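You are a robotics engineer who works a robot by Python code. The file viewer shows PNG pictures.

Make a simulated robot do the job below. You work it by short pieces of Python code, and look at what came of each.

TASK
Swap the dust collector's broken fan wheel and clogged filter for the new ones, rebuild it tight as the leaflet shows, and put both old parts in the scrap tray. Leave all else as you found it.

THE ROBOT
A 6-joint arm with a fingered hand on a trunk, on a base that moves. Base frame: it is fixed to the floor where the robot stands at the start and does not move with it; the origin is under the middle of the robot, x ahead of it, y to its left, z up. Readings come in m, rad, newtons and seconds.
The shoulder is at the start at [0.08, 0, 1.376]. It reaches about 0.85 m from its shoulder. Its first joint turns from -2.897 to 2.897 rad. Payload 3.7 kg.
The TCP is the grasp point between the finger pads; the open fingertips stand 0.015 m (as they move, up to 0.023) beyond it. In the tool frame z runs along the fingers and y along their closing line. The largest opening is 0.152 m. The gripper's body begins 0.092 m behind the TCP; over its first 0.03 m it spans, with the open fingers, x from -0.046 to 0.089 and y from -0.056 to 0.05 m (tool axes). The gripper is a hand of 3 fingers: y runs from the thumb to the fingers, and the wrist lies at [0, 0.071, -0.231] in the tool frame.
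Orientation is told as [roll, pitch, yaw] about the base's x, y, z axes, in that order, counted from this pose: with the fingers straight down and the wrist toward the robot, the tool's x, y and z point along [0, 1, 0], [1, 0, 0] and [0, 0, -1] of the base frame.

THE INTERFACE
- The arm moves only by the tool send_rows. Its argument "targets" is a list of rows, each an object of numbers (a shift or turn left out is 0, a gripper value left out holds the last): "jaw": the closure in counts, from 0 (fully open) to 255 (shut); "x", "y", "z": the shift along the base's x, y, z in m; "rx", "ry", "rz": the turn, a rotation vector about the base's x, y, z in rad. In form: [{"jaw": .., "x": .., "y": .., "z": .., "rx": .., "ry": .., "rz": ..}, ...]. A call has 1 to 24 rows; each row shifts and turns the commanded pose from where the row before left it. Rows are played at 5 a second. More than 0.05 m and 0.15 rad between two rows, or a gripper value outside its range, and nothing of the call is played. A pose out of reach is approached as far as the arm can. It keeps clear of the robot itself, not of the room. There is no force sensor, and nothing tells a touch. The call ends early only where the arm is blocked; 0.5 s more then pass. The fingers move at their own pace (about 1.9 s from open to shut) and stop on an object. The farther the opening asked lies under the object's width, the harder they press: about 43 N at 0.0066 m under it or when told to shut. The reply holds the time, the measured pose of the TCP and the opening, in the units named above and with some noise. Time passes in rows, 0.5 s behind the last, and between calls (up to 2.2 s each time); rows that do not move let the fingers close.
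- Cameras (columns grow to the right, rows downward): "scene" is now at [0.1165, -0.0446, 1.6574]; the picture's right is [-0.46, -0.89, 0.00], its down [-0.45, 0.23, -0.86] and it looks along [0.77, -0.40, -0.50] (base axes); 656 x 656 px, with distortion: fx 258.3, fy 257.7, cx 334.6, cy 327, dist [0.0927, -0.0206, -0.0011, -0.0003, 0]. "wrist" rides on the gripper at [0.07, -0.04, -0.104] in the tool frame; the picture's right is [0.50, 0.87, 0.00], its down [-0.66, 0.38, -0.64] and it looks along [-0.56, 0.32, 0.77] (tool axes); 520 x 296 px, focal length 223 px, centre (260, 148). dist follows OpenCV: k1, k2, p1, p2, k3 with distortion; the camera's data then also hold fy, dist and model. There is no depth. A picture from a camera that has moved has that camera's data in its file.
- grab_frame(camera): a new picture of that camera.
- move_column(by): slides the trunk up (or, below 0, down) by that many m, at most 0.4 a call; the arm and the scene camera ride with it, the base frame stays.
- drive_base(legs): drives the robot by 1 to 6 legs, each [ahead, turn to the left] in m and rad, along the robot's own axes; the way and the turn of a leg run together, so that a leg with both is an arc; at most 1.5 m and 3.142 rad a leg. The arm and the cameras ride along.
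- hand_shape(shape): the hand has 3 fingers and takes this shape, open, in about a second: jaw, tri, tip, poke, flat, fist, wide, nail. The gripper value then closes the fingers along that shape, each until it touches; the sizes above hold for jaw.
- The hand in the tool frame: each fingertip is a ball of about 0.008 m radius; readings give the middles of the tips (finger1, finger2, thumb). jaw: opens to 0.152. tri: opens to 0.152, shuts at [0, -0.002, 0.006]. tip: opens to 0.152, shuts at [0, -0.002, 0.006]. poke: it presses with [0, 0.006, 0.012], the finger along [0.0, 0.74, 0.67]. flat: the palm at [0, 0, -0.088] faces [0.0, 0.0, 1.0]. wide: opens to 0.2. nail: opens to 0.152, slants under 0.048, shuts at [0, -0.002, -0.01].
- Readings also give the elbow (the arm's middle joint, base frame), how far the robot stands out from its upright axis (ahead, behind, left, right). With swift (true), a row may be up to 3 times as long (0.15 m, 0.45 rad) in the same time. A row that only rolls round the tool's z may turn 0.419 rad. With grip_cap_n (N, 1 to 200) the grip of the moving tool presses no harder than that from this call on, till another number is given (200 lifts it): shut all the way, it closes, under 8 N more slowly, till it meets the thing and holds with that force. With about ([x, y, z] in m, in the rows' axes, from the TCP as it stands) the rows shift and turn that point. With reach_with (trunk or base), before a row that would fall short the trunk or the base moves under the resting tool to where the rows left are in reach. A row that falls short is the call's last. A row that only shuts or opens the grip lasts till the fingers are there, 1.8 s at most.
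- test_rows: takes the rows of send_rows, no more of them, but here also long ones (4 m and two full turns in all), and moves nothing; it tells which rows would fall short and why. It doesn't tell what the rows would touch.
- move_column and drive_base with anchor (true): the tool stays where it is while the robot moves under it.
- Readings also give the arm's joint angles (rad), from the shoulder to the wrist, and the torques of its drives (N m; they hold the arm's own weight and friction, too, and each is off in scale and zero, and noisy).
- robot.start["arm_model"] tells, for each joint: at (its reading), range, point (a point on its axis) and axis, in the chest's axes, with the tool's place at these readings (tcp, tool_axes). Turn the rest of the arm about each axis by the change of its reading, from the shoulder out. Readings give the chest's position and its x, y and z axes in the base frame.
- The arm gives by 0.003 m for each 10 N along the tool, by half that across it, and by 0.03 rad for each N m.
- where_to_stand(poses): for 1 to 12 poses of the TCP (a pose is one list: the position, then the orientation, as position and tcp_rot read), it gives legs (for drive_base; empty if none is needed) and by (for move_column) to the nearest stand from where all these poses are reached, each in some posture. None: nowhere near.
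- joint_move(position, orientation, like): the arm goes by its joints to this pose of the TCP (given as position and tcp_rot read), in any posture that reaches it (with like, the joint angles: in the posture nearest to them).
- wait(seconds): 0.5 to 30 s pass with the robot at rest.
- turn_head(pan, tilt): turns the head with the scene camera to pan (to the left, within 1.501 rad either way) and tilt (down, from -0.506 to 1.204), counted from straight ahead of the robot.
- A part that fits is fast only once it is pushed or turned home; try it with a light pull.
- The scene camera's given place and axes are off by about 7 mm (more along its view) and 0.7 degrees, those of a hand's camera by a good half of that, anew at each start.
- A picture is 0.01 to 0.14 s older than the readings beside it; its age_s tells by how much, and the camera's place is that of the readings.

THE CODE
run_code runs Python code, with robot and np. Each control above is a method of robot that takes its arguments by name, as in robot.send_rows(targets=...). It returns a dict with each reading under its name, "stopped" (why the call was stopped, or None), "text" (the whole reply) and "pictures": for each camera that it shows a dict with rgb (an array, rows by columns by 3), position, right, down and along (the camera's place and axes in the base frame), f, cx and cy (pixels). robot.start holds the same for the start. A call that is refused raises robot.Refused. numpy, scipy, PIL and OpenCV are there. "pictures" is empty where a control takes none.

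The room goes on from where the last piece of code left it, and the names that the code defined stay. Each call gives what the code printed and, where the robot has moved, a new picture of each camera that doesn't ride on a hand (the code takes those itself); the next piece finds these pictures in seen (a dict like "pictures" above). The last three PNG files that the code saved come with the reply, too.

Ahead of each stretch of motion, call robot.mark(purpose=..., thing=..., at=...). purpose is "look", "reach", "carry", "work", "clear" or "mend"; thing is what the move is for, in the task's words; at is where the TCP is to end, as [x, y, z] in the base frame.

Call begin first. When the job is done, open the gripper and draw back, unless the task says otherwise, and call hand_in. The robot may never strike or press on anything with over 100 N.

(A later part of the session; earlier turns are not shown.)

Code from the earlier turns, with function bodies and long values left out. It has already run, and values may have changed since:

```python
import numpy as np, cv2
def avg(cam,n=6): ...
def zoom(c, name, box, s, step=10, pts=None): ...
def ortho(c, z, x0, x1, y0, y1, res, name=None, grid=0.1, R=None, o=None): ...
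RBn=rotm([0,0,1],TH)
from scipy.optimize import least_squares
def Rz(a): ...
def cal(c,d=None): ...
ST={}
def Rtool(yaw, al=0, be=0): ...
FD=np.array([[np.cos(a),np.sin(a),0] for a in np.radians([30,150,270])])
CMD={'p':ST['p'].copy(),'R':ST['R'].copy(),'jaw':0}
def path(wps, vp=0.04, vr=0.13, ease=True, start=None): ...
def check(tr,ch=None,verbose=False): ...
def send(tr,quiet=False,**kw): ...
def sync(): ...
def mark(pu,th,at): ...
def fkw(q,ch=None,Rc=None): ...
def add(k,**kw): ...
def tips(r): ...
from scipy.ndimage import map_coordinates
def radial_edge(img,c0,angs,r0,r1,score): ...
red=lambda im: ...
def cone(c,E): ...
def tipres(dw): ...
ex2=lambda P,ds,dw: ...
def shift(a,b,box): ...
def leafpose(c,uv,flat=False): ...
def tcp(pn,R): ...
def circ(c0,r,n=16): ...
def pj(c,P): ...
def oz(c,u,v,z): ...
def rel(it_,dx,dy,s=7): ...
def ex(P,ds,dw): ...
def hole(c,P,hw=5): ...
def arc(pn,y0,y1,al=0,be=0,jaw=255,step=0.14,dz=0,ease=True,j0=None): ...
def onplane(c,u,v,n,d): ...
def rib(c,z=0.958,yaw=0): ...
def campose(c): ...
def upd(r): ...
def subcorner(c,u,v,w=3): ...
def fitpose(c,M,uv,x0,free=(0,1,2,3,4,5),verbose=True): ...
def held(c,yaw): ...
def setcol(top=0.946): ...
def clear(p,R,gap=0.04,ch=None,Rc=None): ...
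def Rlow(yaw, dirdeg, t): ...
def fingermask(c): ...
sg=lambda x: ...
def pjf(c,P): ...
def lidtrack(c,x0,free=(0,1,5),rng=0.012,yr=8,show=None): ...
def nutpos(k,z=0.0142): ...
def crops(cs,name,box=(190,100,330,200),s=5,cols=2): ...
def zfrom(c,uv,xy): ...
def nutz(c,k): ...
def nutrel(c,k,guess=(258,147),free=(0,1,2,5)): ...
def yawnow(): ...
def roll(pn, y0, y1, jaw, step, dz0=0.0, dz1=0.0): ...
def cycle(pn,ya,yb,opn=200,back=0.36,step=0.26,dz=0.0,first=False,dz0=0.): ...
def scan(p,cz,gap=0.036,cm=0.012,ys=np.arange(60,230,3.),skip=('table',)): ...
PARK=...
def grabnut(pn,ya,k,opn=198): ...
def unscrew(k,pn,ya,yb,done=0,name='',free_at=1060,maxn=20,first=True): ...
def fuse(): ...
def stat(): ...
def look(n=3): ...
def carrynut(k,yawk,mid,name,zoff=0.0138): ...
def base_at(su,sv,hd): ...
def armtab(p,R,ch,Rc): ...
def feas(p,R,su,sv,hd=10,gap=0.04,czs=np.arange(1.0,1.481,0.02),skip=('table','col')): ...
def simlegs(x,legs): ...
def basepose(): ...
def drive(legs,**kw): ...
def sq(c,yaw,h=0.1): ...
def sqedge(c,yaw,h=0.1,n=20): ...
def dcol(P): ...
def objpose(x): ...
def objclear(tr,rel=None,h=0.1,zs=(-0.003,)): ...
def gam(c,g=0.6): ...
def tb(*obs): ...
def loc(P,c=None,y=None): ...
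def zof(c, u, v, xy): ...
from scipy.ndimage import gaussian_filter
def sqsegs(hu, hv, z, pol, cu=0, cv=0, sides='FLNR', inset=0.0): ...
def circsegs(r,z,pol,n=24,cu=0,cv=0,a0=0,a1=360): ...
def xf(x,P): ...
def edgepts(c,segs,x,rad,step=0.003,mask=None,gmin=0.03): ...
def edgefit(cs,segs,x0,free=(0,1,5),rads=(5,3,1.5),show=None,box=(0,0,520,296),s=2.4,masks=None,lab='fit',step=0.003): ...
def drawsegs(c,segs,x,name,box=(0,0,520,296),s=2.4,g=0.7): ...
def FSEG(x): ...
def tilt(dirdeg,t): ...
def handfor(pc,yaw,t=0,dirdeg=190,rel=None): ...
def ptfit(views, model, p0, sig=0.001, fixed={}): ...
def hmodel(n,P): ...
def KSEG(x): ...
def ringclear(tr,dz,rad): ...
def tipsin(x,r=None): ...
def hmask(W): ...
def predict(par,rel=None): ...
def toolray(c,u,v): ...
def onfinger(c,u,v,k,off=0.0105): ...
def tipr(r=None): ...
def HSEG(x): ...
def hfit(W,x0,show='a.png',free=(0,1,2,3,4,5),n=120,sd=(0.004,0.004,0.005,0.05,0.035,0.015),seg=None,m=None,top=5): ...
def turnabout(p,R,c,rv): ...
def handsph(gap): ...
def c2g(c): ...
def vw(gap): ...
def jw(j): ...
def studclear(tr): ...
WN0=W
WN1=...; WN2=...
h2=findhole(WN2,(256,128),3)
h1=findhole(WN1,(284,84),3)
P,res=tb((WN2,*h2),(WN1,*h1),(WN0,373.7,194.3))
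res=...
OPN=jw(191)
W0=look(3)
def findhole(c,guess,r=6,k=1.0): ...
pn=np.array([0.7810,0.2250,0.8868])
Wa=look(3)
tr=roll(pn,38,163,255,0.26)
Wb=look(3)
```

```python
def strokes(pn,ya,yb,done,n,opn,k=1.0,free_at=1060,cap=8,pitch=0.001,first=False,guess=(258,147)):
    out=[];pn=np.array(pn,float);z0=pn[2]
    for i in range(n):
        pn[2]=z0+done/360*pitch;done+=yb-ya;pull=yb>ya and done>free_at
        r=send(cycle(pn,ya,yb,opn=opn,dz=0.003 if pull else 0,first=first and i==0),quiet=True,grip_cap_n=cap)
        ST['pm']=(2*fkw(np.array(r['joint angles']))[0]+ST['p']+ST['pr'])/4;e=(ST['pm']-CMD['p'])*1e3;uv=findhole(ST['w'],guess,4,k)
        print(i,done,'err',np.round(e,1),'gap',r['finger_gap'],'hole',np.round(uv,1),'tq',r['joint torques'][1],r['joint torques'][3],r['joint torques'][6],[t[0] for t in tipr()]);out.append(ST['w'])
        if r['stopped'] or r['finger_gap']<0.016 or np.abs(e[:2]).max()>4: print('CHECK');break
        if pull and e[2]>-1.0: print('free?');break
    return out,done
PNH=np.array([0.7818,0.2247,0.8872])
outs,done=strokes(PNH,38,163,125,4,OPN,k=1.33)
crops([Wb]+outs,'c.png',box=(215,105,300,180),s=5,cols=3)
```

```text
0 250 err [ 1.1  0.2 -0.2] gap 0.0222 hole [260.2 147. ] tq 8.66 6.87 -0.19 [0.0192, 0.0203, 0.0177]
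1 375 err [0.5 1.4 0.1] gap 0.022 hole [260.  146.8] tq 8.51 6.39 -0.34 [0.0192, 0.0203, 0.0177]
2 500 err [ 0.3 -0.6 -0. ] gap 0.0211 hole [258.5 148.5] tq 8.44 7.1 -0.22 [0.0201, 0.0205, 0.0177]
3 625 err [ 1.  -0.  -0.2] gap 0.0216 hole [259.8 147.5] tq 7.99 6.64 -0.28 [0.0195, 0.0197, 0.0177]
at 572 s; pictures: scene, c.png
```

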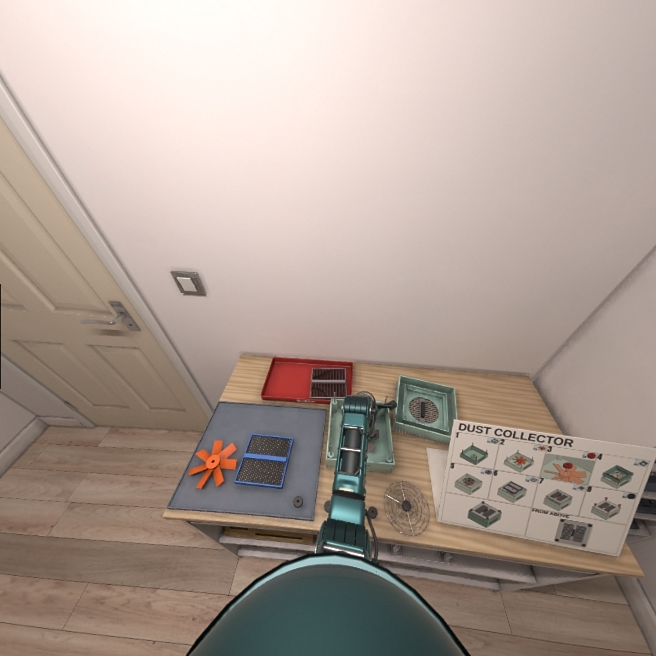

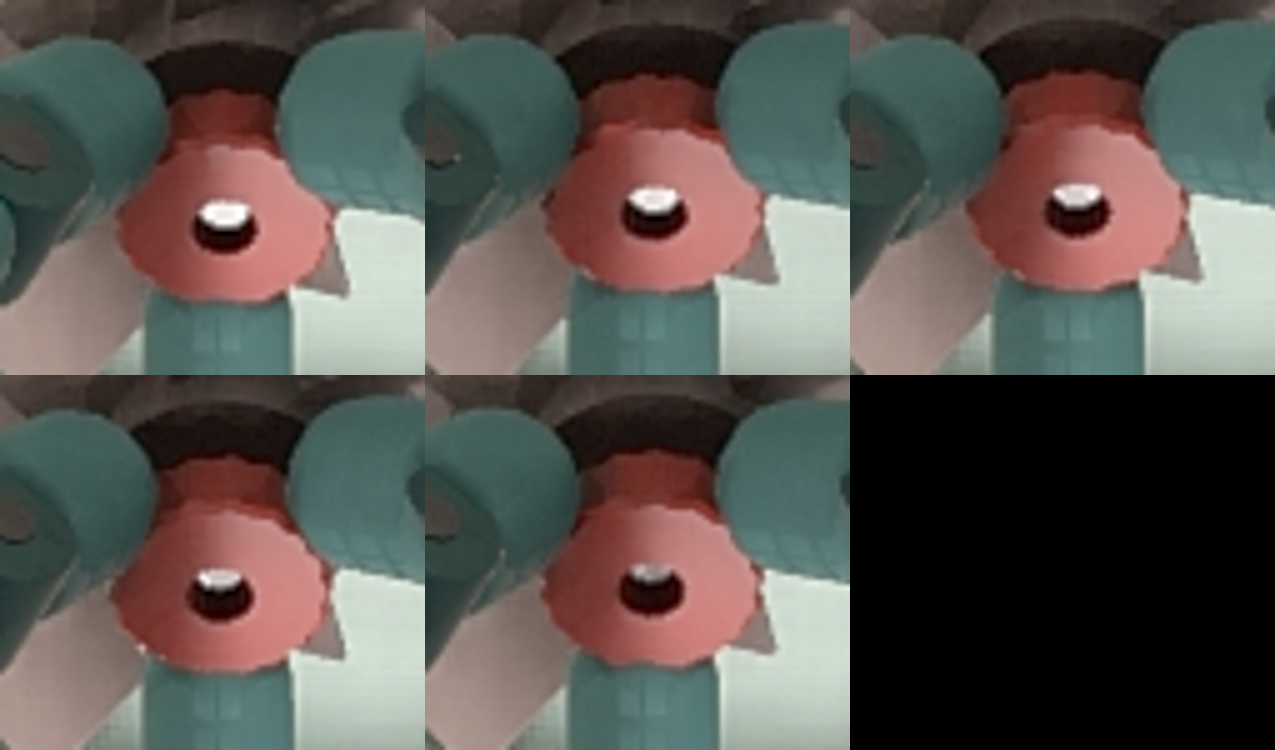

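```python
HUBREF=dict(tight38=Wa,open38=W0,after125=Wb,seq=outs)
outs,done=strokes(PNH,38,163,done,7,OPN,k=1.33)
crops(outs,'c.png',box=(215,105,300,180),s=5,cols=3)
```

```text
0 750 err [ 0.   0.8 -0.8] gap 0.0228 hole [259.8 147.5] tq 8.56 7.16 -0.37 [0.0195, 0.0195, 0.0177]
1 875 err [ 1.3 -0.2  0.8] gap 0.024 hole [259.5 148.5] tq 8.9 7.17 -0.31 [0.0204, 0.021, 0.0177]
2 1000 err [0.6 0.4 0.1] gap 0.0238 hole [258.8 147.8] tq 9.85 7.36 -0.26 [0.0202, 0.0192, 0.0177]
3 1125 err [ 1.4  0.5 -2.3] gap 0.0236 hole [260.2 148.5] tq 9.72 8.09 -0.3 [0.0202, 0.0192, 0.0177]
4 1250 err [ 1.   0.7 -2.6] gap 0.0242 hole [259.8 148. ] tq 11.44 9.16 -0.43 [0.0202, 0.0192, 0.0185]
5 1375 err [-0.6  0.6 -2.5] gap 0.0224 hole [256.8 147.5] tq 11.09 8.62 -0.36 [0.0183, 0.0192, 0.0183]
6 1500 err [ 0.2  0.5 -3.1] gap 0.0248 hole [258.5 148. ] tq 9.51 7.77 -0.34 [0.0194, 0.0192, 0.0189]
at 617 s; pictures: scene, c.png
```

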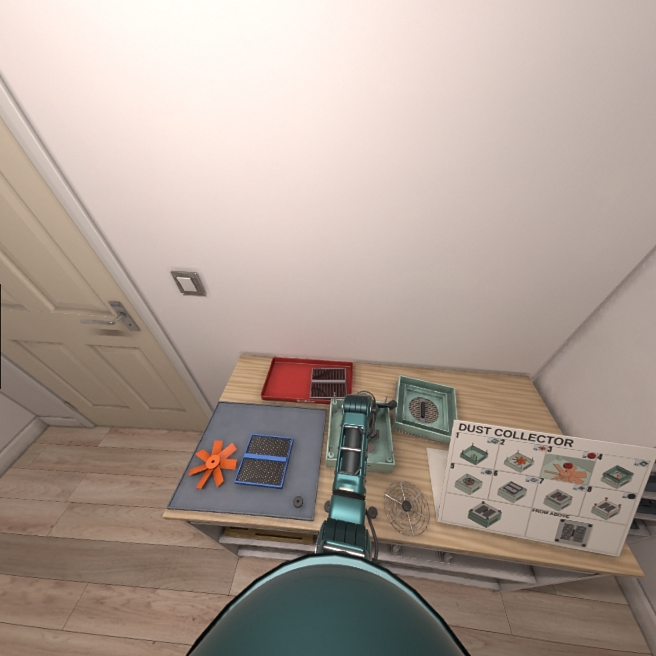

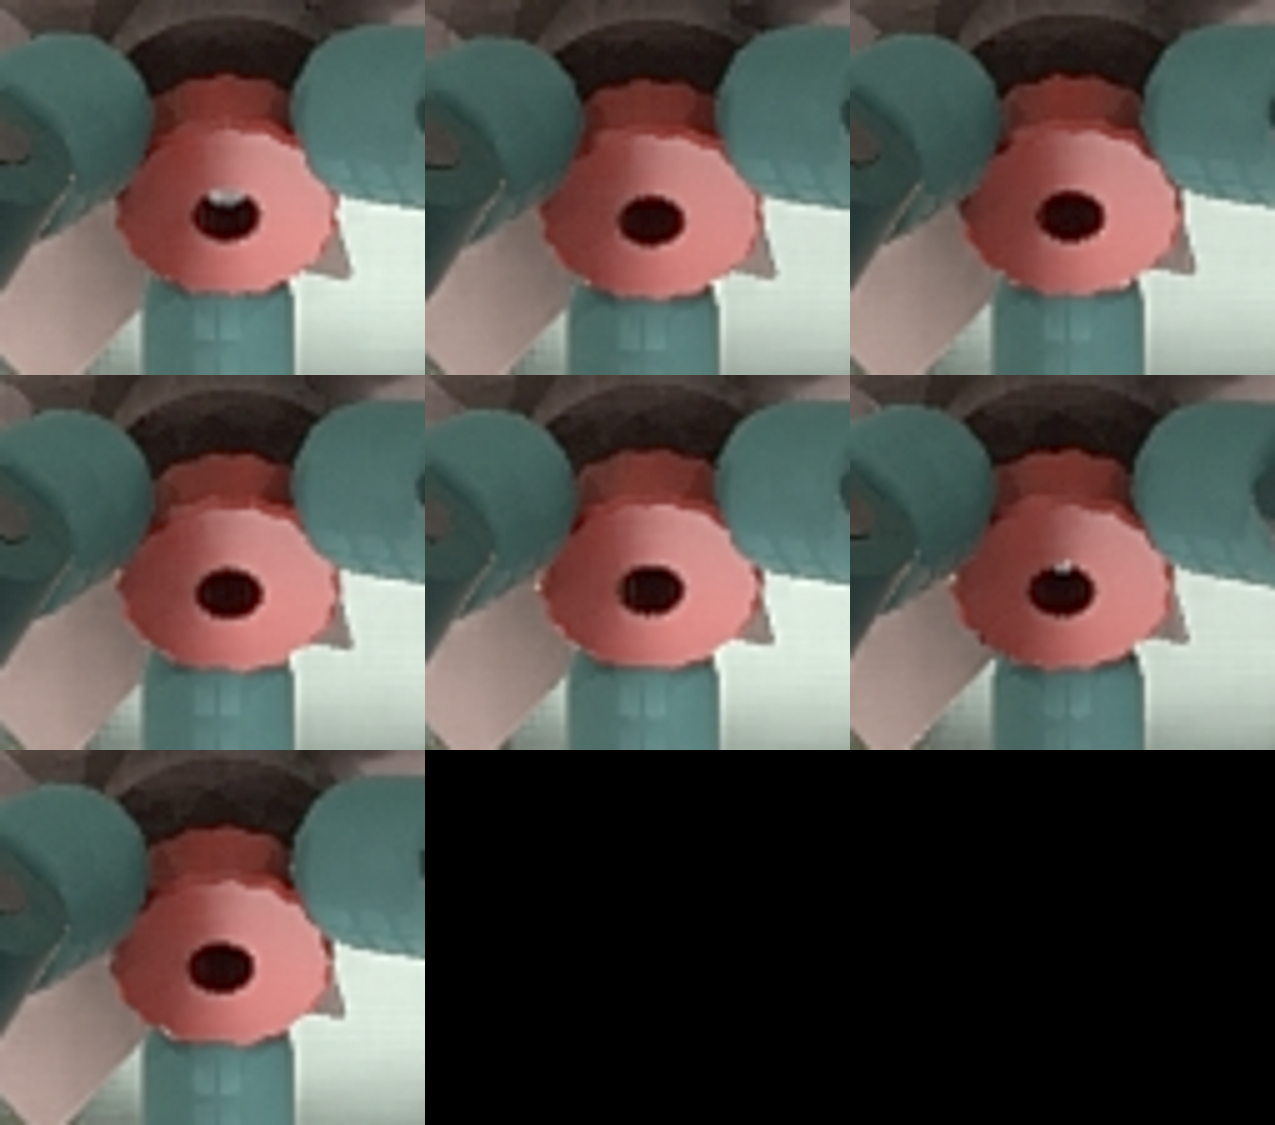

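```python
Wa=look(2);p=CMD['p']+[0,0,0.007]
r=send(path([(p,None,255)],vp=0.004));Wb=look(2);print(tipr(),findhole(Wb,(258,147),5,1.33))
crops([Wa,Wb],'c.png',box=(180,60,340,200),s=4)
```

```text
t 617.9 p [0.78   0.2247 0.9019] err mm [-1.8 -0.  -5.1] fk-cam [-1.1  1.9  1.4] deg [-0.1  0.4 -0.1] gap 0.0241 tq [-0.96, 14.35, -1.8, 10.29, -0.46, 1.26, 0.03]
[[0.0194, 0.0062], [0.0192, 0.0053], [0.0189, 0.0048]] (np.float64(258.25), np.float64(144.25))
at 618 s; pictures: scene, c.png
```

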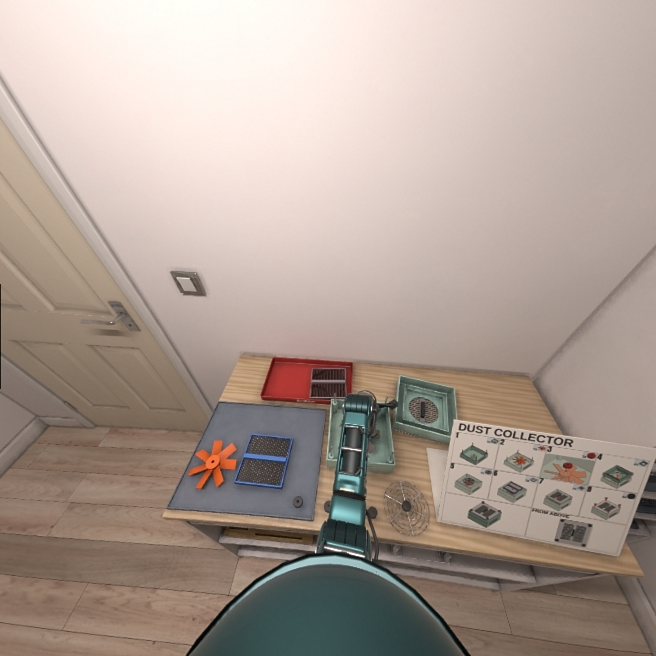

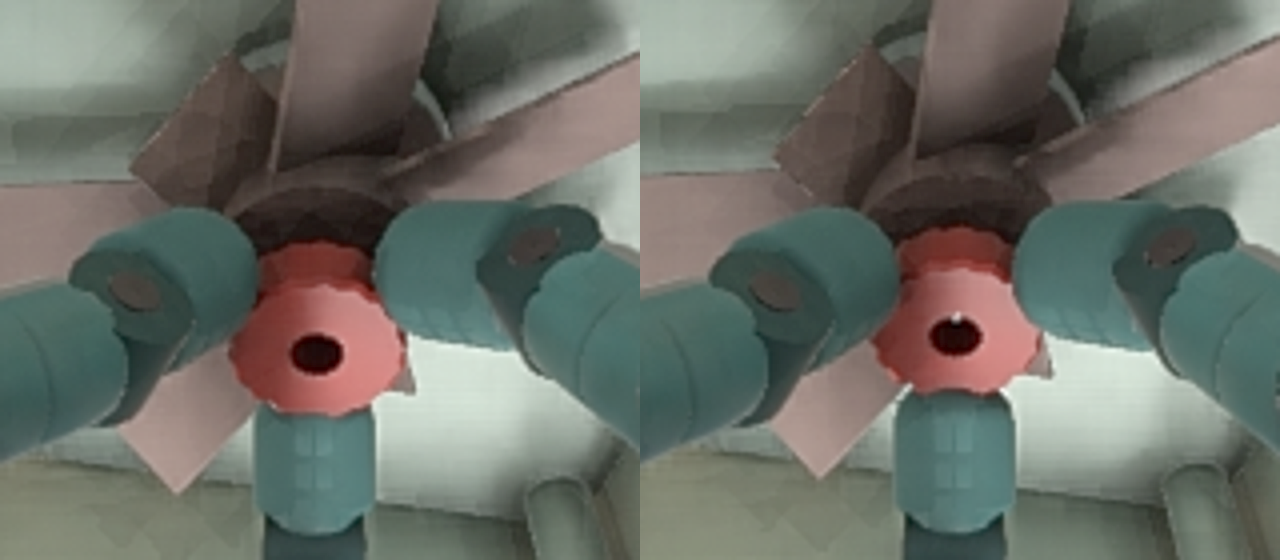

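```python
def corner(c,guess=(284,158),r=7):
    # lowest point of the blade stub beside the nut (dark on bright)
    g=gaussian_filter(c['rgb'].astype(np.float32)[...,1],0.6);u0,v0=guess;best=None
    for u in np.arange(u0-r,u0+r,.5):
        for v in np.arange(v0-r,v0+r,.25):
            f=lambda du,dv:map_coordinates(g,[[v+dv],[u+du]],order=1)[0]
            s=min(f(2,0),f(0,2),f(-2,1.7),f(1.5,-2.5))-max(f(-1.3,-1.3),f(-2.5,-1.6))
            if best is None or s>best[0]: best=(s,u,v)
    return best[1:]
def nutrise(c):
    h=findhole(c,(258,147),4,1.33);k=corner(c);return round(k[1]-h[1],2)
print([nutrise(c) for c in [HUBREF['after125']]+HUBREF['seq']+outs+[Wb]])
HUBREF['seq2']=outs
for i in range(2):
    o,done=strokes(PNH,38,163,done,1,OPN,k=1.33);print(nutrise(o[0]));outs=outs+o
crops(outs[-3:],'c.png',box=(215,105,300,180),s=5,cols=3)
```

```text
[np.float64(13.5), np.float64(14.25), np.float64(13.5), np.float64(12.5), np.float64(12.75), np.float64(12.75), np.float64(11.75), np.float64(10.75), np.float64(10.75), np.float64(10.25), np.float64(10.5), np.float64(9.75), np.float64(10.0)]
0 1625 err [-1.4  1.1 -1.1] gap 0.0253 hole [257.5 146. ] tq 11.17 8.27 -0.09 [0.0194, 0.0177, 0.0211]
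9.25
0 1750 err [-1.2  0.1 -1.8] gap 0.0208 hole [260.2 147.8] tq 9.18 7.22 0.05 [0.0199, 0.0197, 0.0183]
7.5
at 630 s; pictures: scene, c.png
```

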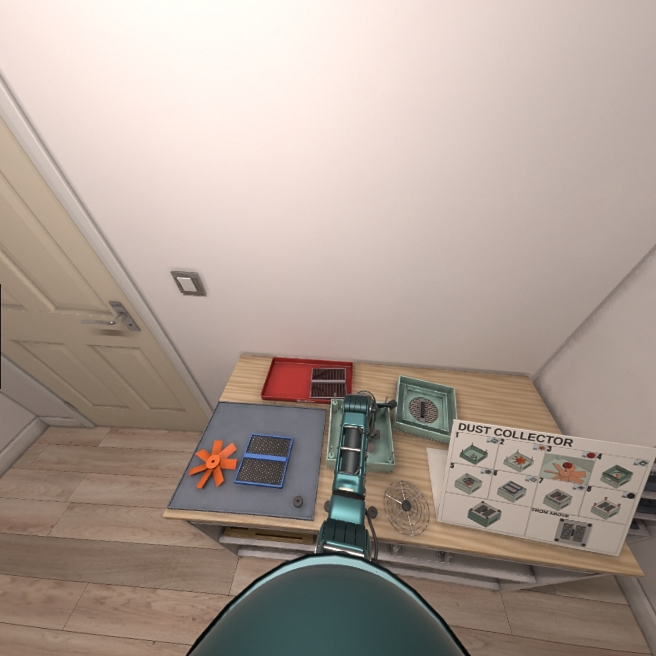

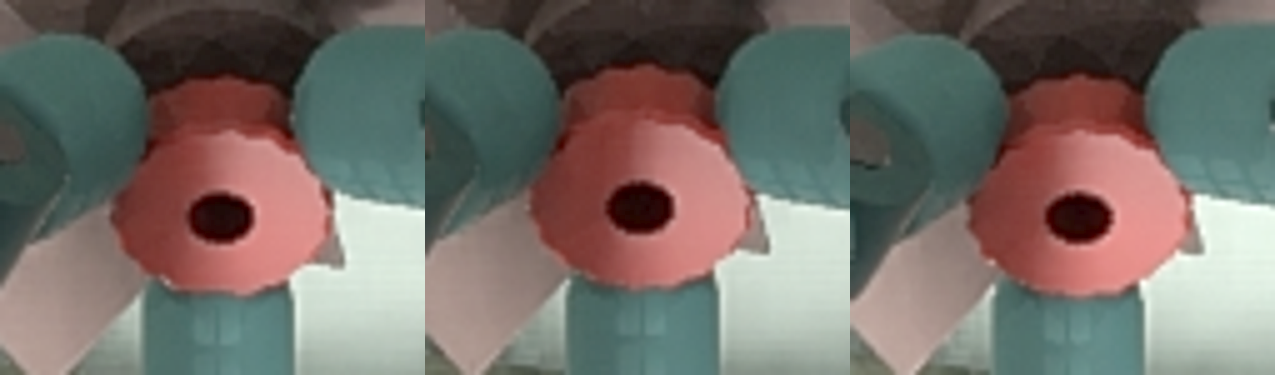

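```python
def nutintool(W,k=1.0,guess=(258,147)):
    T=np.array(ST['r']['fingertips']);rr=np.hypot(T[:,0],T[:,1]);c=(2/3)*(rr[:,None]*FD).sum(0)
    uv=findhole(W,guess,5,k);o,d=toolray(W,*uv);t=((c-o)[:2]@d[:2])/(d[:2]@d[:2]);P=o+t*d;print('hole',uv,'nut top in tool',np.round(P,4),'tips centre',np.round(c[:2],4));return P
PARK['hub']=np.array([0.81,0.43,0.839]);mark('carry','hub nut',PARK['hub']+[0,0,0.015])
p0=CMD['p'].copy()
r=send(path([(p0+[0,0,0.016],None,255)],vp=0.006));Wb=look(2);P=nutintool(Wb,1.33)
crops([Wb],'c.png',box=(180,60,340,200),s=5)
if r['finger_gap']>0.016 and abs(findhole(Wb,(258,147),5,1.33)[1]-147.5)<2.5:
    pk=PARK['hub']+[0,0,0.014+P[2]+0.0015];Rk=Rtool(163)
    tr=path([([0.787,0.25,0.945],Rk,255),([0.80,0.34,0.95],Rk,255),(pk+[0,-0.005,0.06],Rk,255),(pk+[0,0,0.012],Rk,255),(pk,Rk,255)],vp=[0.025,0.04,0.04,0.03,0.006]);bad=check(tr);studclear(tr)
    print(pk)
```

```text
t 631.4 p [0.7791 0.2247 0.9153] err mm [-2.7  0.  -1.4] fk-cam [-2.5 -0.3  0.3] deg [-0.2  0.  -0.2] gap 0.0207 tq [-1.32, 9.75, -1.79, 6.81, -0.23, 0.64, -0.02]
hole (np.float64(260.5), np.float64(148.25)) nut top in tool [0.0005 0.0016 0.0009] tips centre [0.0001 0.001 ]
rows 11 bad [] d 0.472..0.574 maxdq 0.17 {'armleaf': (0.214, 0), 'handleaf': (0.135, 0), 'wall': (0.237, 6), 'table': (0.006, 10), 'col': (0.054, 0), 'armcol': (0.202, 10), 'tN': (0.038, 9), 'tF': (0.216, 9), 'tR': (0.106, 0), 'tL': (0.14, 9), 'hous': (0.118, 0)}
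studs/walls (0.022, 9)
[0.81       0.43       0.85536027]
at 631 s; pictures: scene, c.png
```

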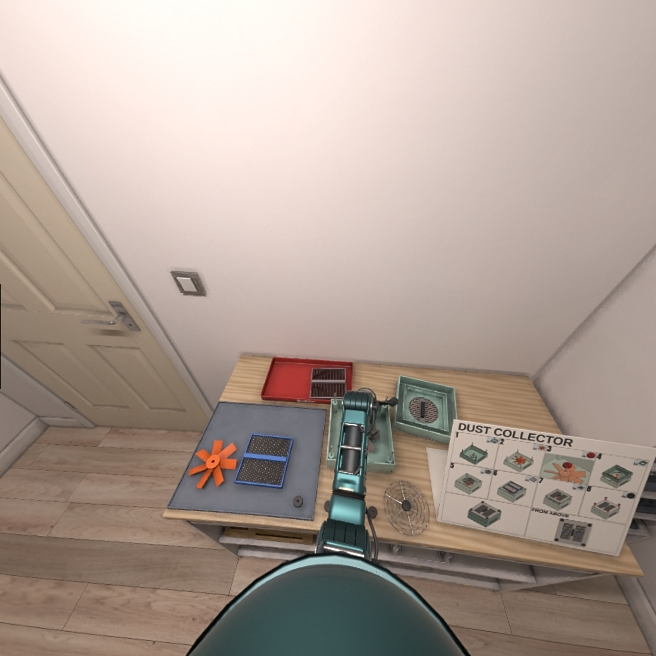

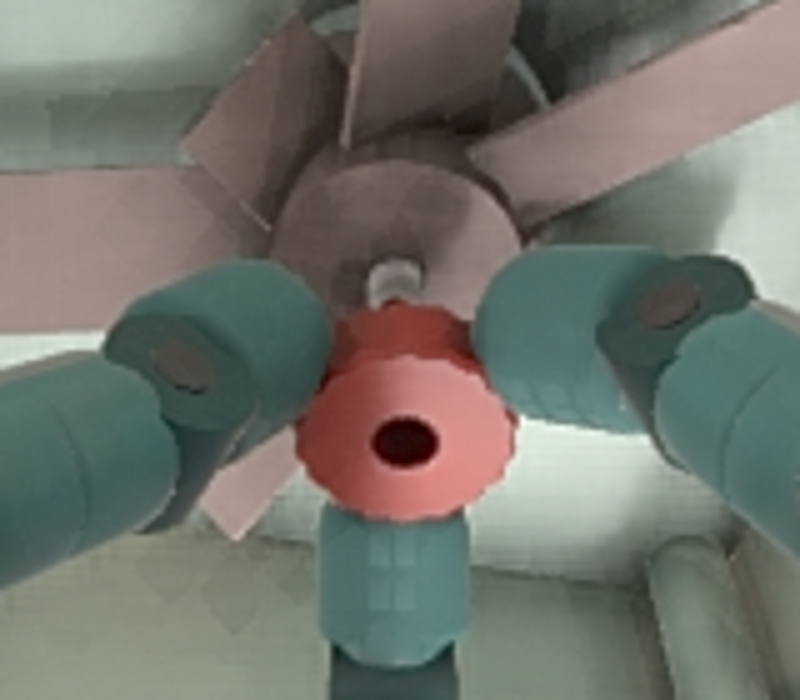

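```python
r=send(tr);Wa=look(2);P=nutintool(Wa,1.33)
crops([Wa],'c.png',box=(150,30,370,230),s=5)
```

```text
t 634.1 p [0.8072 0.4312 0.8542] err mm [-2.8  1.2 -1.2] fk-cam [-1.3 -0.5  0.1] deg [ 0.2  0.2 -0.2] gap 0.0217 tq [-1.56, 12.2, -1.72, 6.65, -0.5, 0.44, 0.02]
hole (np.float64(261.0), np.float64(148.75)) nut top in tool [0.0002 0.0022 0.001 ] tips centre [0.0001 0.0021]
at 634 s; pictures: scene, c.png
```

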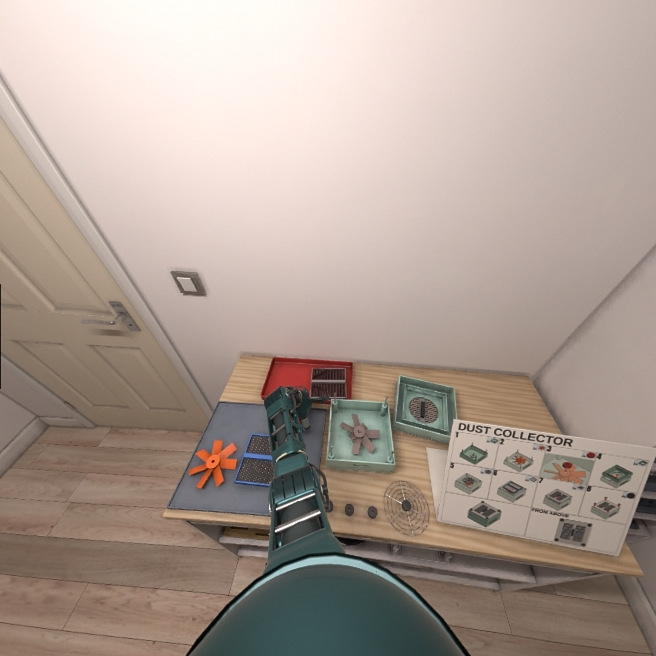

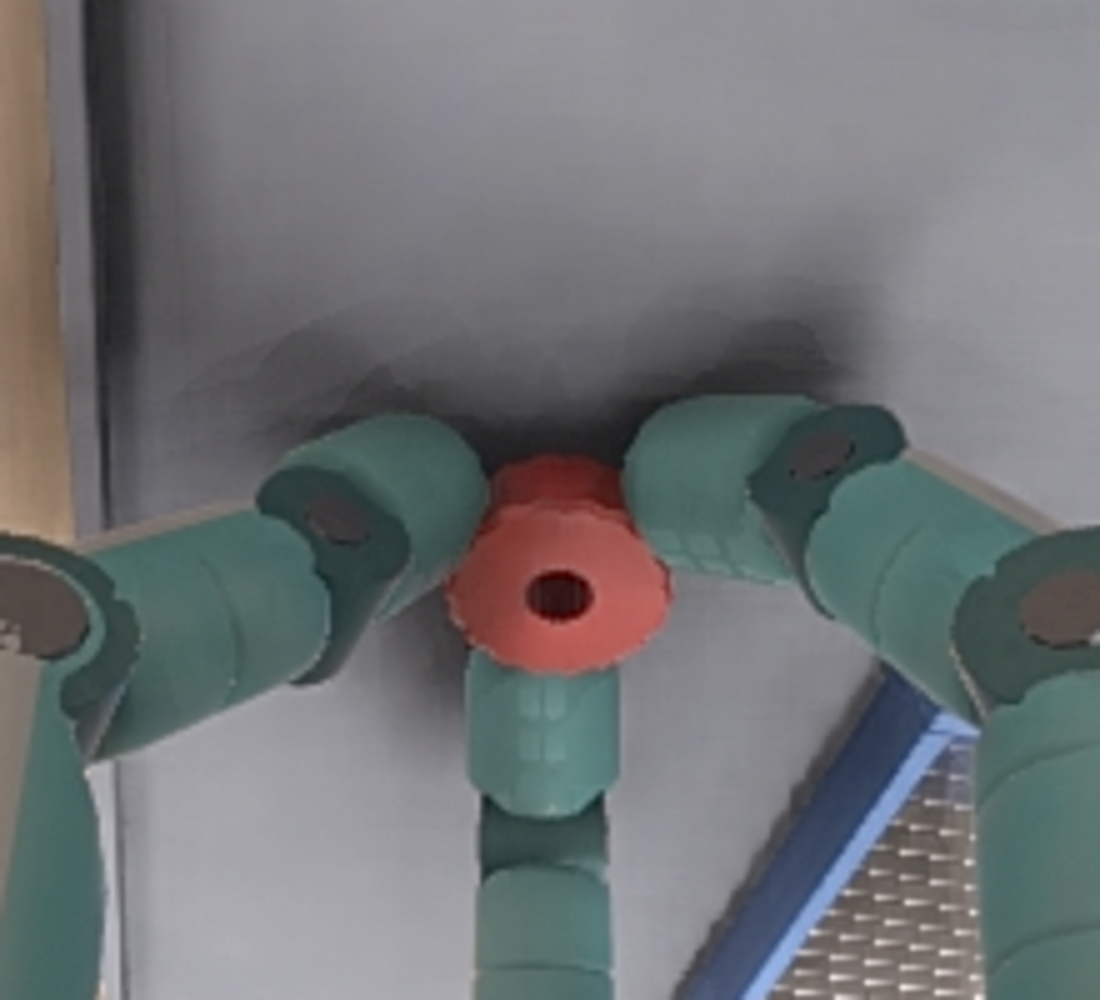

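```python
p=CMD['p']-[0,0,0.002];mark('clear','hub nut',p)
r=send([(p,CMD['R'],255)]);r=send([(p,CMD['R'],OPN)]);Wp=look(3);uv=findhole(Wp,(260,147),5,1.33);print(uv)
HUB_CMD=(CMD['p'].copy(),CMD['R'].copy(),ST['pm'].copy(),ST['ch'][2],uv);WHUBP=Wp
zoom(gam(Wp,.8),'a.png',(0,0,520,296),2.4,20)
SW=avg('scene',12);zoom(gam(SW,.8),'b.png',(180,390,410,500),6,10)
```

```text
t 634.8 p [0.8075 0.4311 0.853 ] err mm [-2.5  1.1 -0.3] fk-cam [-1.  -0.3 -0.1] deg [ 0.2  0.2 -0.1] gap 0.0219 tq [-1.27, 10.89, -1.67, 5.94, -0.4, 0.44, 0.06]
t 636.3 p [0.8073 0.4308 0.8525] err mm [-2.7  0.8 -0.8] fk-cam [-2.1  0.5 -1. ] deg [ 0.2  0.2 -0.2] gap 0.0409 tq [-1.4, 11.92, -1.49, 6.3, -0.61, 0.51, 0.03]
(np.float64(261.25), np.float64(149.0))
at 636 s; pictures: scene, a.png, b.png
```

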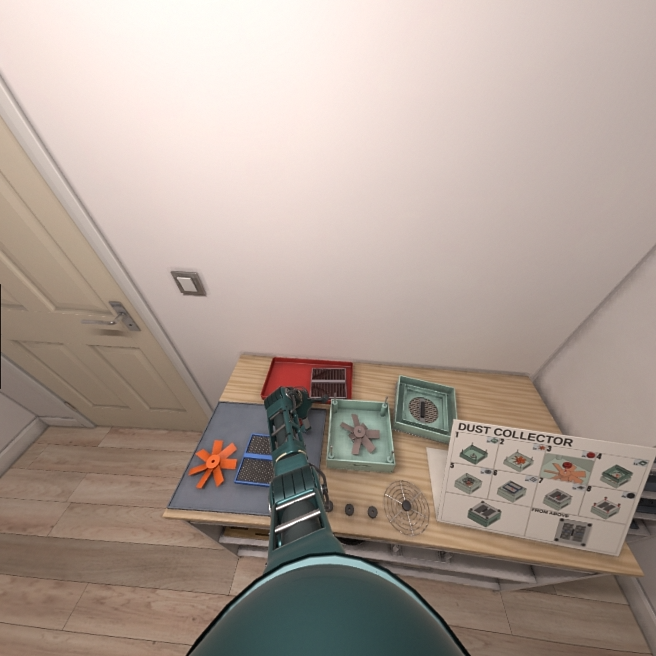

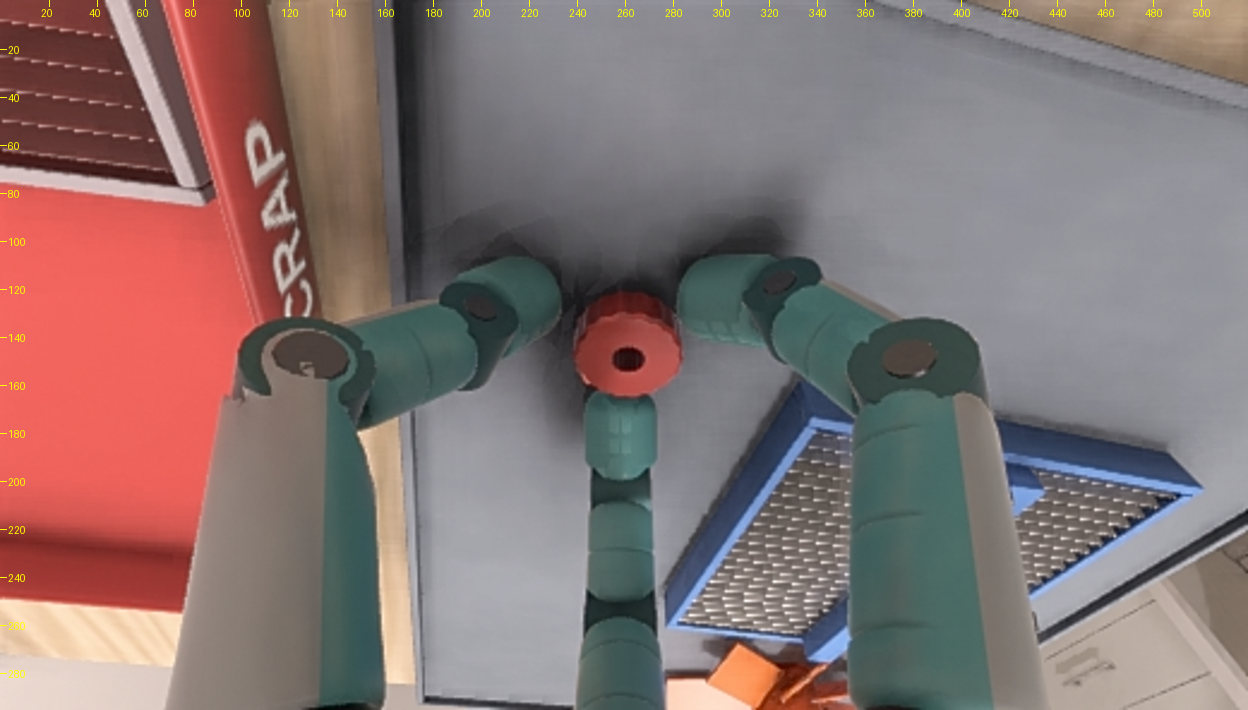

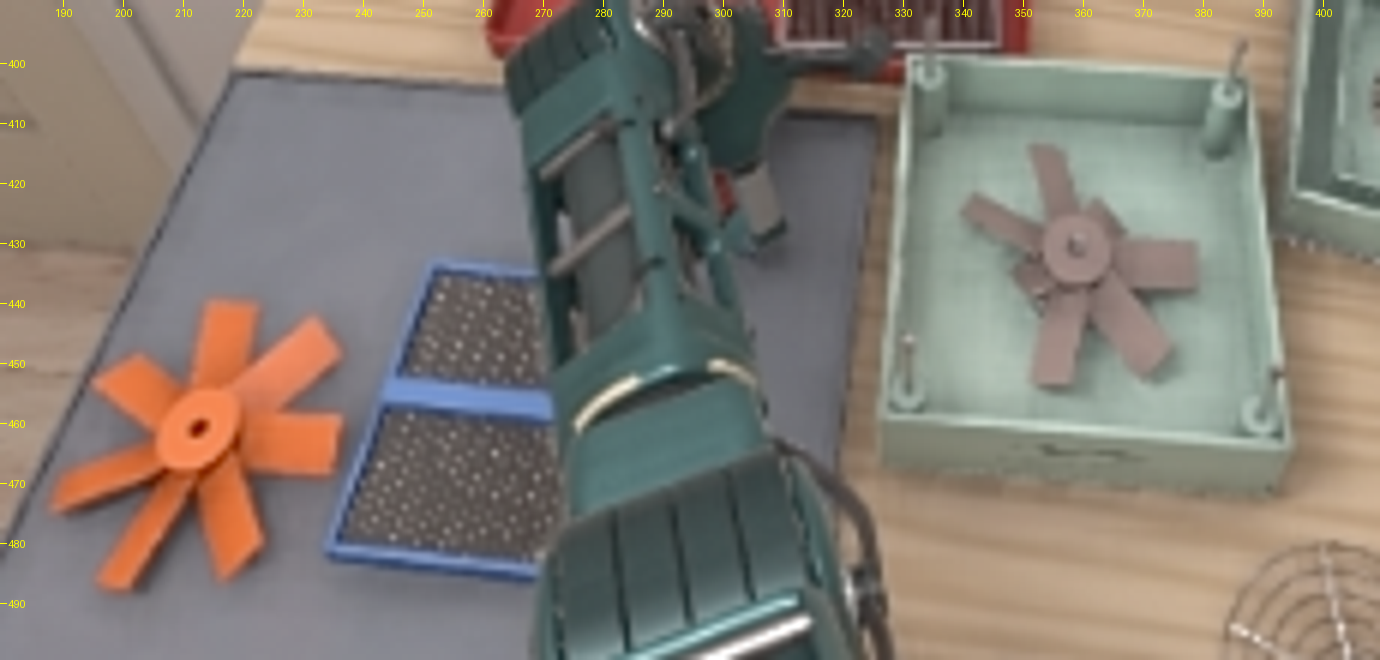

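```python
def bladept(P,k,r,s):
    a=P['ph']+k*2*np.pi/7;return np.array([P['u'],P['v'],P['zc']])+Rz(a)@[r,s*P['wt'],s*P['wz']]
picks=[(WN2,[(241.5,11),(278,8.5),(191,34.5),(170,65.5),(272,161),(296,166)],'o'),(WN1,[(220,30.5),(212,58.5),(341,14),(260,122),(278.5,132.5)],'o'),(WN0,[(320,185.3),(325.3,200.5),(338,203),(352,211.7),(363,151.5),(408,152.7),(411.5,154)],'o'),
 (W0,[(211,26),(171,62),(157.5,100),(292,172),(317,173.5),(188,164),(357,114)],'o'),
 (WN2,[(288,74.5),(301,90),(249,148.5),(227.5,129)],'s'),(WN1,[(321,61),(316,79),(248,76),(256,99.5)],'s'),(W0,[(281,80),(302,92)],'s')]
P0=dict(u=0.780,v=0.225,zc=0.865,ph=np.radians(-90),r1=0.068,rs=0.035,wt=0.0105,wz=0.007)
keys=list(P0)
def wres(y,asg=None):
    P=dict(zip(keys,y));o=[];A=[];i=0
    for c,pts,t in picks:
        C=pj(c,np.array([bladept(P,k,P['r1'] if t=='o' else P['rs'],s) for k in range(7) for s in (-1,1)]))
        for uv in pts:
            j=np.argmin(np.linalg.norm(C-uv,axis=1)) if asg is None else asg[i];A.append(j);o+=list(C[j]-uv);i+=1
    return np.array(o),A
best=None
for ph in np.radians(np.arange(-110,-58,4)):
    y=np.array([P0[k] for k in keys]);y[3]=ph
    for it in range(3):
        _,A=wres(y);s=least_squares(lambda y:wres(y,A)[0],y,loss='soft_l1',x_scale=0.001);y=s.x
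    if best is None or s.cost<best[0]: best=(s.cost,y,A,s.fun)
WP=dict(zip(keys,best[1]));print({k:round(float(v),4) for k,v in WP.items()},np.degrees(WP['ph']),best[2],np.round(best[3],1))
def WSEG(x): return circsegs(x[6],0,1,n=16,a0=60,a1=240)
for c,a0 in ((WN2,172-70),(W0,158-70),(WN1,205-70)):
    xx=edgefit(c,lambda x:circsegs(x[6],0,1,n=16,a0=a0,a1=a0+140),[0.7801,0.225,0.877,0,0,0,0.019],free=(2,6),rads=(4,2,1),step=0.001,masks=[None])
print(zof(WN2,242.5,91.5,bladept(WP,np.argmin([np.linalg.norm(pj(WN2,bladept(WP,k,0.016,1))[0]-[242.5,91.5]) for k in range(7)]),0.016,1)[:2]))
```

```text
{'u': 0.7797, 'v': 0.2261, 'zc': 0.8636, 'ph': -1.5283, 'r1': 0.0667, 'rs': 0.0348, 'wt': 0.0109, 'wz': 0.0067} -87.56253190550883 [np.int64(11), np.int64(10), np.int64(12), np.int64(13), np.int64(4), np.int64(5), np.int64(0), np.int64(1), np.int64(10), np.int64(4), np.int64(5), np.int64(4), np.int64(5), np.int64(6), np.int64(7), np.int64(1), np.int64(13), np.int64(12), np.int64(11), np.int64(12), np.int64(13), np.int64(4), np.int64(5), np.int64(1), np.int64(7), np.int64(9), np.int64(8), np.int64(3), np.int64(2), np.int64(9), np.int64(8), np.int64(2), np.int64(3), np.int64(9), np.int64(8)] [ 0.4 -0.2  0.2  0.3  0.1 -0.7 -0.2  0.6  1.8  1.2  0.4 -0.6  0.7  0.
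 -0.   0.1  0.1  0.8  0.1  1.6  0.3  0.3 -0.7 -0.3 -0.4 -0.6 -0.  -1.
  0.4 -1.2  1.  -0.7  0.5  0.3 -0.1 -0.1 -0.7 -0.1 -0.1 -0.2 -0.6 -0.3
  0.  -0.7 -1.1 -1.6  0.2  0.3 -1.3  0.6  0.4  0.6  0.2  0.3  0.4 -0.3
  0.3  0.6  0.6  0.7  0.1 -0.3 -1.3  1.1  1.   0.8 -1.2  0.2 -0.7 -0.5]
fit [0.7801 0.225  0.8783] deg [0. 0. 0.] [0.0209] n 34 med 0.25
fit [0.7801 0.225  0.8711] deg [0. 0. 0.] [0.0172] n 28 med 0.13
fit [0.7801 0.225  0.8788] deg [0. 0. 0.] [0.02] n 44 med 0.27
(np.float64(0.8686), np.float64(0.2))
at 636 s; pictures: none, as the robot has not moved
```

```python
def ballz(P,xy,rb=0.0082):
    # lowest height of a ball's centre over the blades at xy (n,2), relative to the blades' middle
    xy=np.atleast_2d(xy);best=np.full(len(xy),-0.02);t=np.linspace(-1,1,23)
    for k in range(7):
        a=P['ph']+k*2*np.pi/7;L=xy@Rz(a)[:2,:2];r1=P['rs'] if k in P.get('stubs',()) else P['r1']
        dr=np.maximum(0,np.maximum(0.015-L[:,0],L[:,0]-r1));d2=(rb+0.001)**2-dr[:,None]**2-(L[:,1:2]-t*P['wt'])**2
        z=np.where(d2>0,t*P['wz']+np.sqrt(np.maximum(d2,0)),-1).max(1);best=np.maximum(best,z)
    return best
def wheelgrasp(P,yaws,rh=0.020,ro=0.0355,tol=0.0015,cmax=0.008):
    out=[];rc=rh+0.0075
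    for yaw in yaws:
        D=np.array([[np.cos(np.radians(yaw+a)),np.sin(np.radians(yaw+a))] for a in (60,-60,180)])
        for dx in np.arange(-cmax,cmax+1e-6,0.002):
            for dy in np.arange(-cmax,cmax+1e-6,0.002):
                c=np.array([dx,dy]);n=np.hypot(dx,dy)
                if n>cmax+1e-6: continue
                pts=[];off=[];R=[]
                for d in D:
                    b=c@d;t=-b+np.sqrt(b*b-c@c+rc*rc);R.append(t);q=c+t*d;off.append(np.degrees(np.arccos(min(1,q@d/rc))))
                rop=max(R)+0.005
                for d,t in zip(D,R):
                    nn=np.array([-d[1],d[0]]);pts+=[c+s*d+e*nn for s in (t,(t+rop)/2,rop) for e in (-tol,tol)]
                z=ballz(P,np.array(pts)).max();out.append((round(z+0.1*n,4),round(z,4),yaw,round(dx,3),round(dy,3),round(max(off)),round(rop,4)))
    out.sort();return out
WP['stubs']=(1,4)
G=wheelgrasp(WP,np.arange(140,165,2))
for g in G[:12]: print(g)
print([g for g in G if g[3]==0 and g[4]==0][:3]);print('hub top rel',0.877-WP['zc'])
```

```text
(np.float64(0.0137), np.float64(0.0129), np.int64(158), np.float64(-0.006), np.float64(-0.004), 14, np.float64(0.0359))
(np.float64(0.0139), np.float64(0.0132), np.int64(142), np.float64(0.006), np.float64(-0.004), 14, np.float64(0.0359))
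(np.float64(0.014), np.float64(0.0133), np.int64(140), np.float64(0.004), np.float64(-0.006), 15, np.float64(0.0373))
(np.float64(0.014), np.float64(0.0133), np.int64(140), np.float64(0.006), np.float64(-0.004), 14, np.float64(0.0361))
(np.float64(0.014), np.float64(0.0133), np.int64(156), np.float64(-0.006), np.float64(-0.004), 13, np.float64(0.0357))
(np.float64(0.0141), np.float64(0.0134), np.int64(156), np.float64(-0.006), np.float64(-0.002), 13, np.float64(0.0368))
(np.float64(0.0143), np.float64(0.0136), np.int64(160), np.float64(-0.004), np.float64(-0.006), 15, np.float64(0.0373))
(np.float64(0.0143), np.float64(0.0138), np.int64(140), np.float64(0.004), np.float64(-0.004), 11, np.float64(0.0354))
(np.float64(0.0144), np.float64(0.0137), np.int64(158), np.float64(-0.004), np.float64(-0.006), 15, np.float64(0.0375))
(np.float64(0.0144), np.float64(0.0137), np.int64(160), np.float64(-0.006), np.float64(-0.004), 14, np.float64(0.0361))
(np.float64(0.0145), np.float64(0.0138), np.int64(142), np.float64(0.006), np.float64(-0.002), 13, np.float64(0.037))
(np.float64(0.0145), np.float64(0.0139), np.int64(158), np.float64(-0.004), np.float64(-0.004), 11, np.float64(0.0355))
[(np.float64(0.0158), np.float64(0.0158), np.int64(140), np.float64(0.0), np.float64(0.0), 0, np.float64(0.0325)), (np.float64(0.0158), np.float64(0.0158), np.int64(156), np.float64(0.0), np.float64(0.0), 0, np.float64(0.0325)), (np.float64(0.0158), np.float64(0.0158), np.int64(158), np.float64(0.0), np.float64(0.0), 0, np.float64(0.0325))]
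hub top rel 0.013370900040115097
at 636 s; pictures: none, as the robot has not moved
```

```python
def gscore(P,yaw,c,rh=0.020,tol=0.001,extra=0.004):
    rc=rh+0.0075;D=np.array([[np.cos(np.radians(yaw+a)),np.sin(np.radians(yaw+a))] for a in (60,-60,180)]);c=np.array(c);R=[];off=[];Z=[]
    for d in D:
        b=c@d;t=-b+np.sqrt(b*b-c@c+rc*rc);R.append(t);off.append(np.degrees(np.arccos(min(1,(c+t*d)@d/rc))))
    rop=max(R)+extra
    for d,t in zip(D,R):
        nn=np.array([-d[1],d[0]]);Z.append(ballz(P,np.array([c+s*d+e*nn for s in (t,(t+rop)/2,rop) for e in (-tol,tol)])).max())
    return max(Z),np.round(Z,4),np.round(off),np.round(R,4),rop
def bestgrasp(P,yaws,cmax=0.011):
    out=[]
    for yaw in yaws:
        b=None
        for dx in np.arange(-cmax,cmax+1e-6,0.001):
            for dy in np.arange(-cmax,cmax+1e-6,0.001):
                if 0.003<np.hypot(dx,dy)<=cmax:
                    s=gscore(P,yaw,(dx,dy))
                    if b is None or s[0]+0.1*np.hypot(dx,dy)<b[0]: b=(s[0]+0.1*np.hypot(dx,dy),yaw,round(dx,4),round(dy,4),s)
        out.append(b)
    out.sort(key=lambda t:t[0]);return out
G=bestgrasp(WP,np.arange(138,165,2.))
for g in G[:8]: print(g[1:])
```

```text
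(np.float64(140.0), np.float64(0.008), np.float64(-0.006), (np.float64(0.010602512746362003), array([0.0104, 0.0105, 0.0106]), array([18., 19.,  1.]), array([0.0317, 0.0305, 0.0175]), np.float64(0.035659328118287356)))
(np.float64(158.0), np.float64(-0.008), np.float64(-0.006), (np.float64(0.010921911826671123), array([0.0104, 0.0109, 0.0108]), array([ 0., 19., 18.]), array([0.0175, 0.0309, 0.0313]), np.float64(0.03530366290139965)))
(np.float64(156.0), np.float64(-0.008), np.float64(-0.006), (np.float64(0.011052048630359614), array([0.0104, 0.0103, 0.0111]), array([ 0., 18., 19.]), array([0.0175, 0.0313, 0.0309]), np.float64(0.03525706244286669)))
(np.float64(142.0), np.float64(0.008), np.float64(-0.006), (np.float64(0.011133555515347808), array([0.0111, 0.0111, 0.011 ]), array([18., 19.,  0.]), array([0.0313, 0.0309, 0.0175]), np.float64(0.03530366290139966)))
(np.float64(160.0), np.float64(-0.008), np.float64(-0.006), (np.float64(0.0116242324584708), array([0.0108, 0.0116, 0.0116]), array([ 1., 19., 18.]), array([0.0175, 0.0305, 0.0317]), np.float64(0.03565932811828733)))
(np.float64(138.0), np.float64(0.007), np.float64(-0.006), (np.float64(0.011780366033473325), array([0.0118, 0.0107, 0.0109]), array([17., 17.,  0.]), array([0.0312, 0.0307, 0.0183]), np.float64(0.03515327713675152)))
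(np.float64(144.0), np.float64(0.008), np.float64(-0.006), (np.float64(0.011850497652585931), array([0.0118, 0.0119, 0.0114]), array([19., 18.,  0.]), array([0.0309, 0.0313, 0.0175]), np.float64(0.03525706244286669)))
(np.float64(154.0), np.float64(-0.008), np.float64(-0.005), (np.float64(0.012189032839850079), array([0.0122, 0.0119, 0.0113]), array([ 1., 18., 17.]), array([0.0181, 0.0306, 0.0313]), np.float64(0.03530885521675965)))
at 636 s; pictures: none, as the robot has not moved
```

```python
p0=CMD['p'].copy();OW=vw(0.056);off=np.array([-0.0072,-0.0054,0]);Rg=Rtool(157)
ph=np.array([0.780,0.2255,0.905])+off+[0.001,0.001,0];mark('reach','broken fan wheel',ph-[0,0,0.025])
tr=path([(p0+[0,0,0.03],CMD['R'],OPN),([0.80,0.40,0.935],Rtool(161),OPN),([0.782,0.30,0.945],Rtool(159),OW),(ph+[0,0.003,0.022],Rg,OW),(ph,Rg,OW)],vp=[0.02,0.04,0.04,0.04,0.015]);bad=check(tr);studclear(tr)
def WHSEG(x,stubs=()):
    P=dict(WP,u=0,v=0,zc=-x[7],ph=0);S=[]
    for k in range(7):
        r1=WP['rs'] if k in stubs else WP['r1'];B=lambda r,s:bladept(P,k,r,s)
        if k not in stubs: S+=[(B(0.036,-1),B(r1-0.002,-1),0),(B(r1-0.002,1),B(0.036,1),0)]
        S+=[(B(r1,-0.85),B(r1,0.85),0)]
    return S
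if not bad:
    r=send(tr);W=look(4);print(tipr());WW1=W
    xw=edgefit(W,lambda x:WHSEG(x,(1,4)),[0.780,0.2255,0.877,0,0,WP['ph'],0.02,0.0134],free=(0,1,2,5),rads=(4,2,1.5),step=0.002,show='a.png',box=(100,0,420,230),s=4)
```

```text
rows 11 bad [] d 0.470..0.571 maxdq 0.19 {'armleaf': (0.208, 10), 'handleaf': (0.118, 9), 'wall': (0.223, 0), 'table': (0.011, 0), 'col': (0.03, 10), 'armcol': (0.205, 0), 'tN': (0.026, 0), 'tF': (0.204, 0), 'tR': (0.093, 10), 'tL': (0.134, 0), 'hous': (0.097, 10)}
studs/walls (0.018, 5)
t 638.9 p [0.7698 0.2218 0.903 ] err mm [-4.   0.7 -2. ] fk-cam [-1.9  0.3  0.6] deg [ 0.2  0.3 -0.1] gap 0.0558 tq [-0.97, 8.75, -1.68, 6.35, -0.38, 0.69, 0.01]
[[0.0352, 0.006], [0.0358, 0.0054], [0.0361, 0.0059]]
fit [0.7788 0.2245 0.8788] deg [  0.     0.   -87.52] [0.02   0.0134] n 130 med 0.24
at 639 s; pictures: scene, a.png
```

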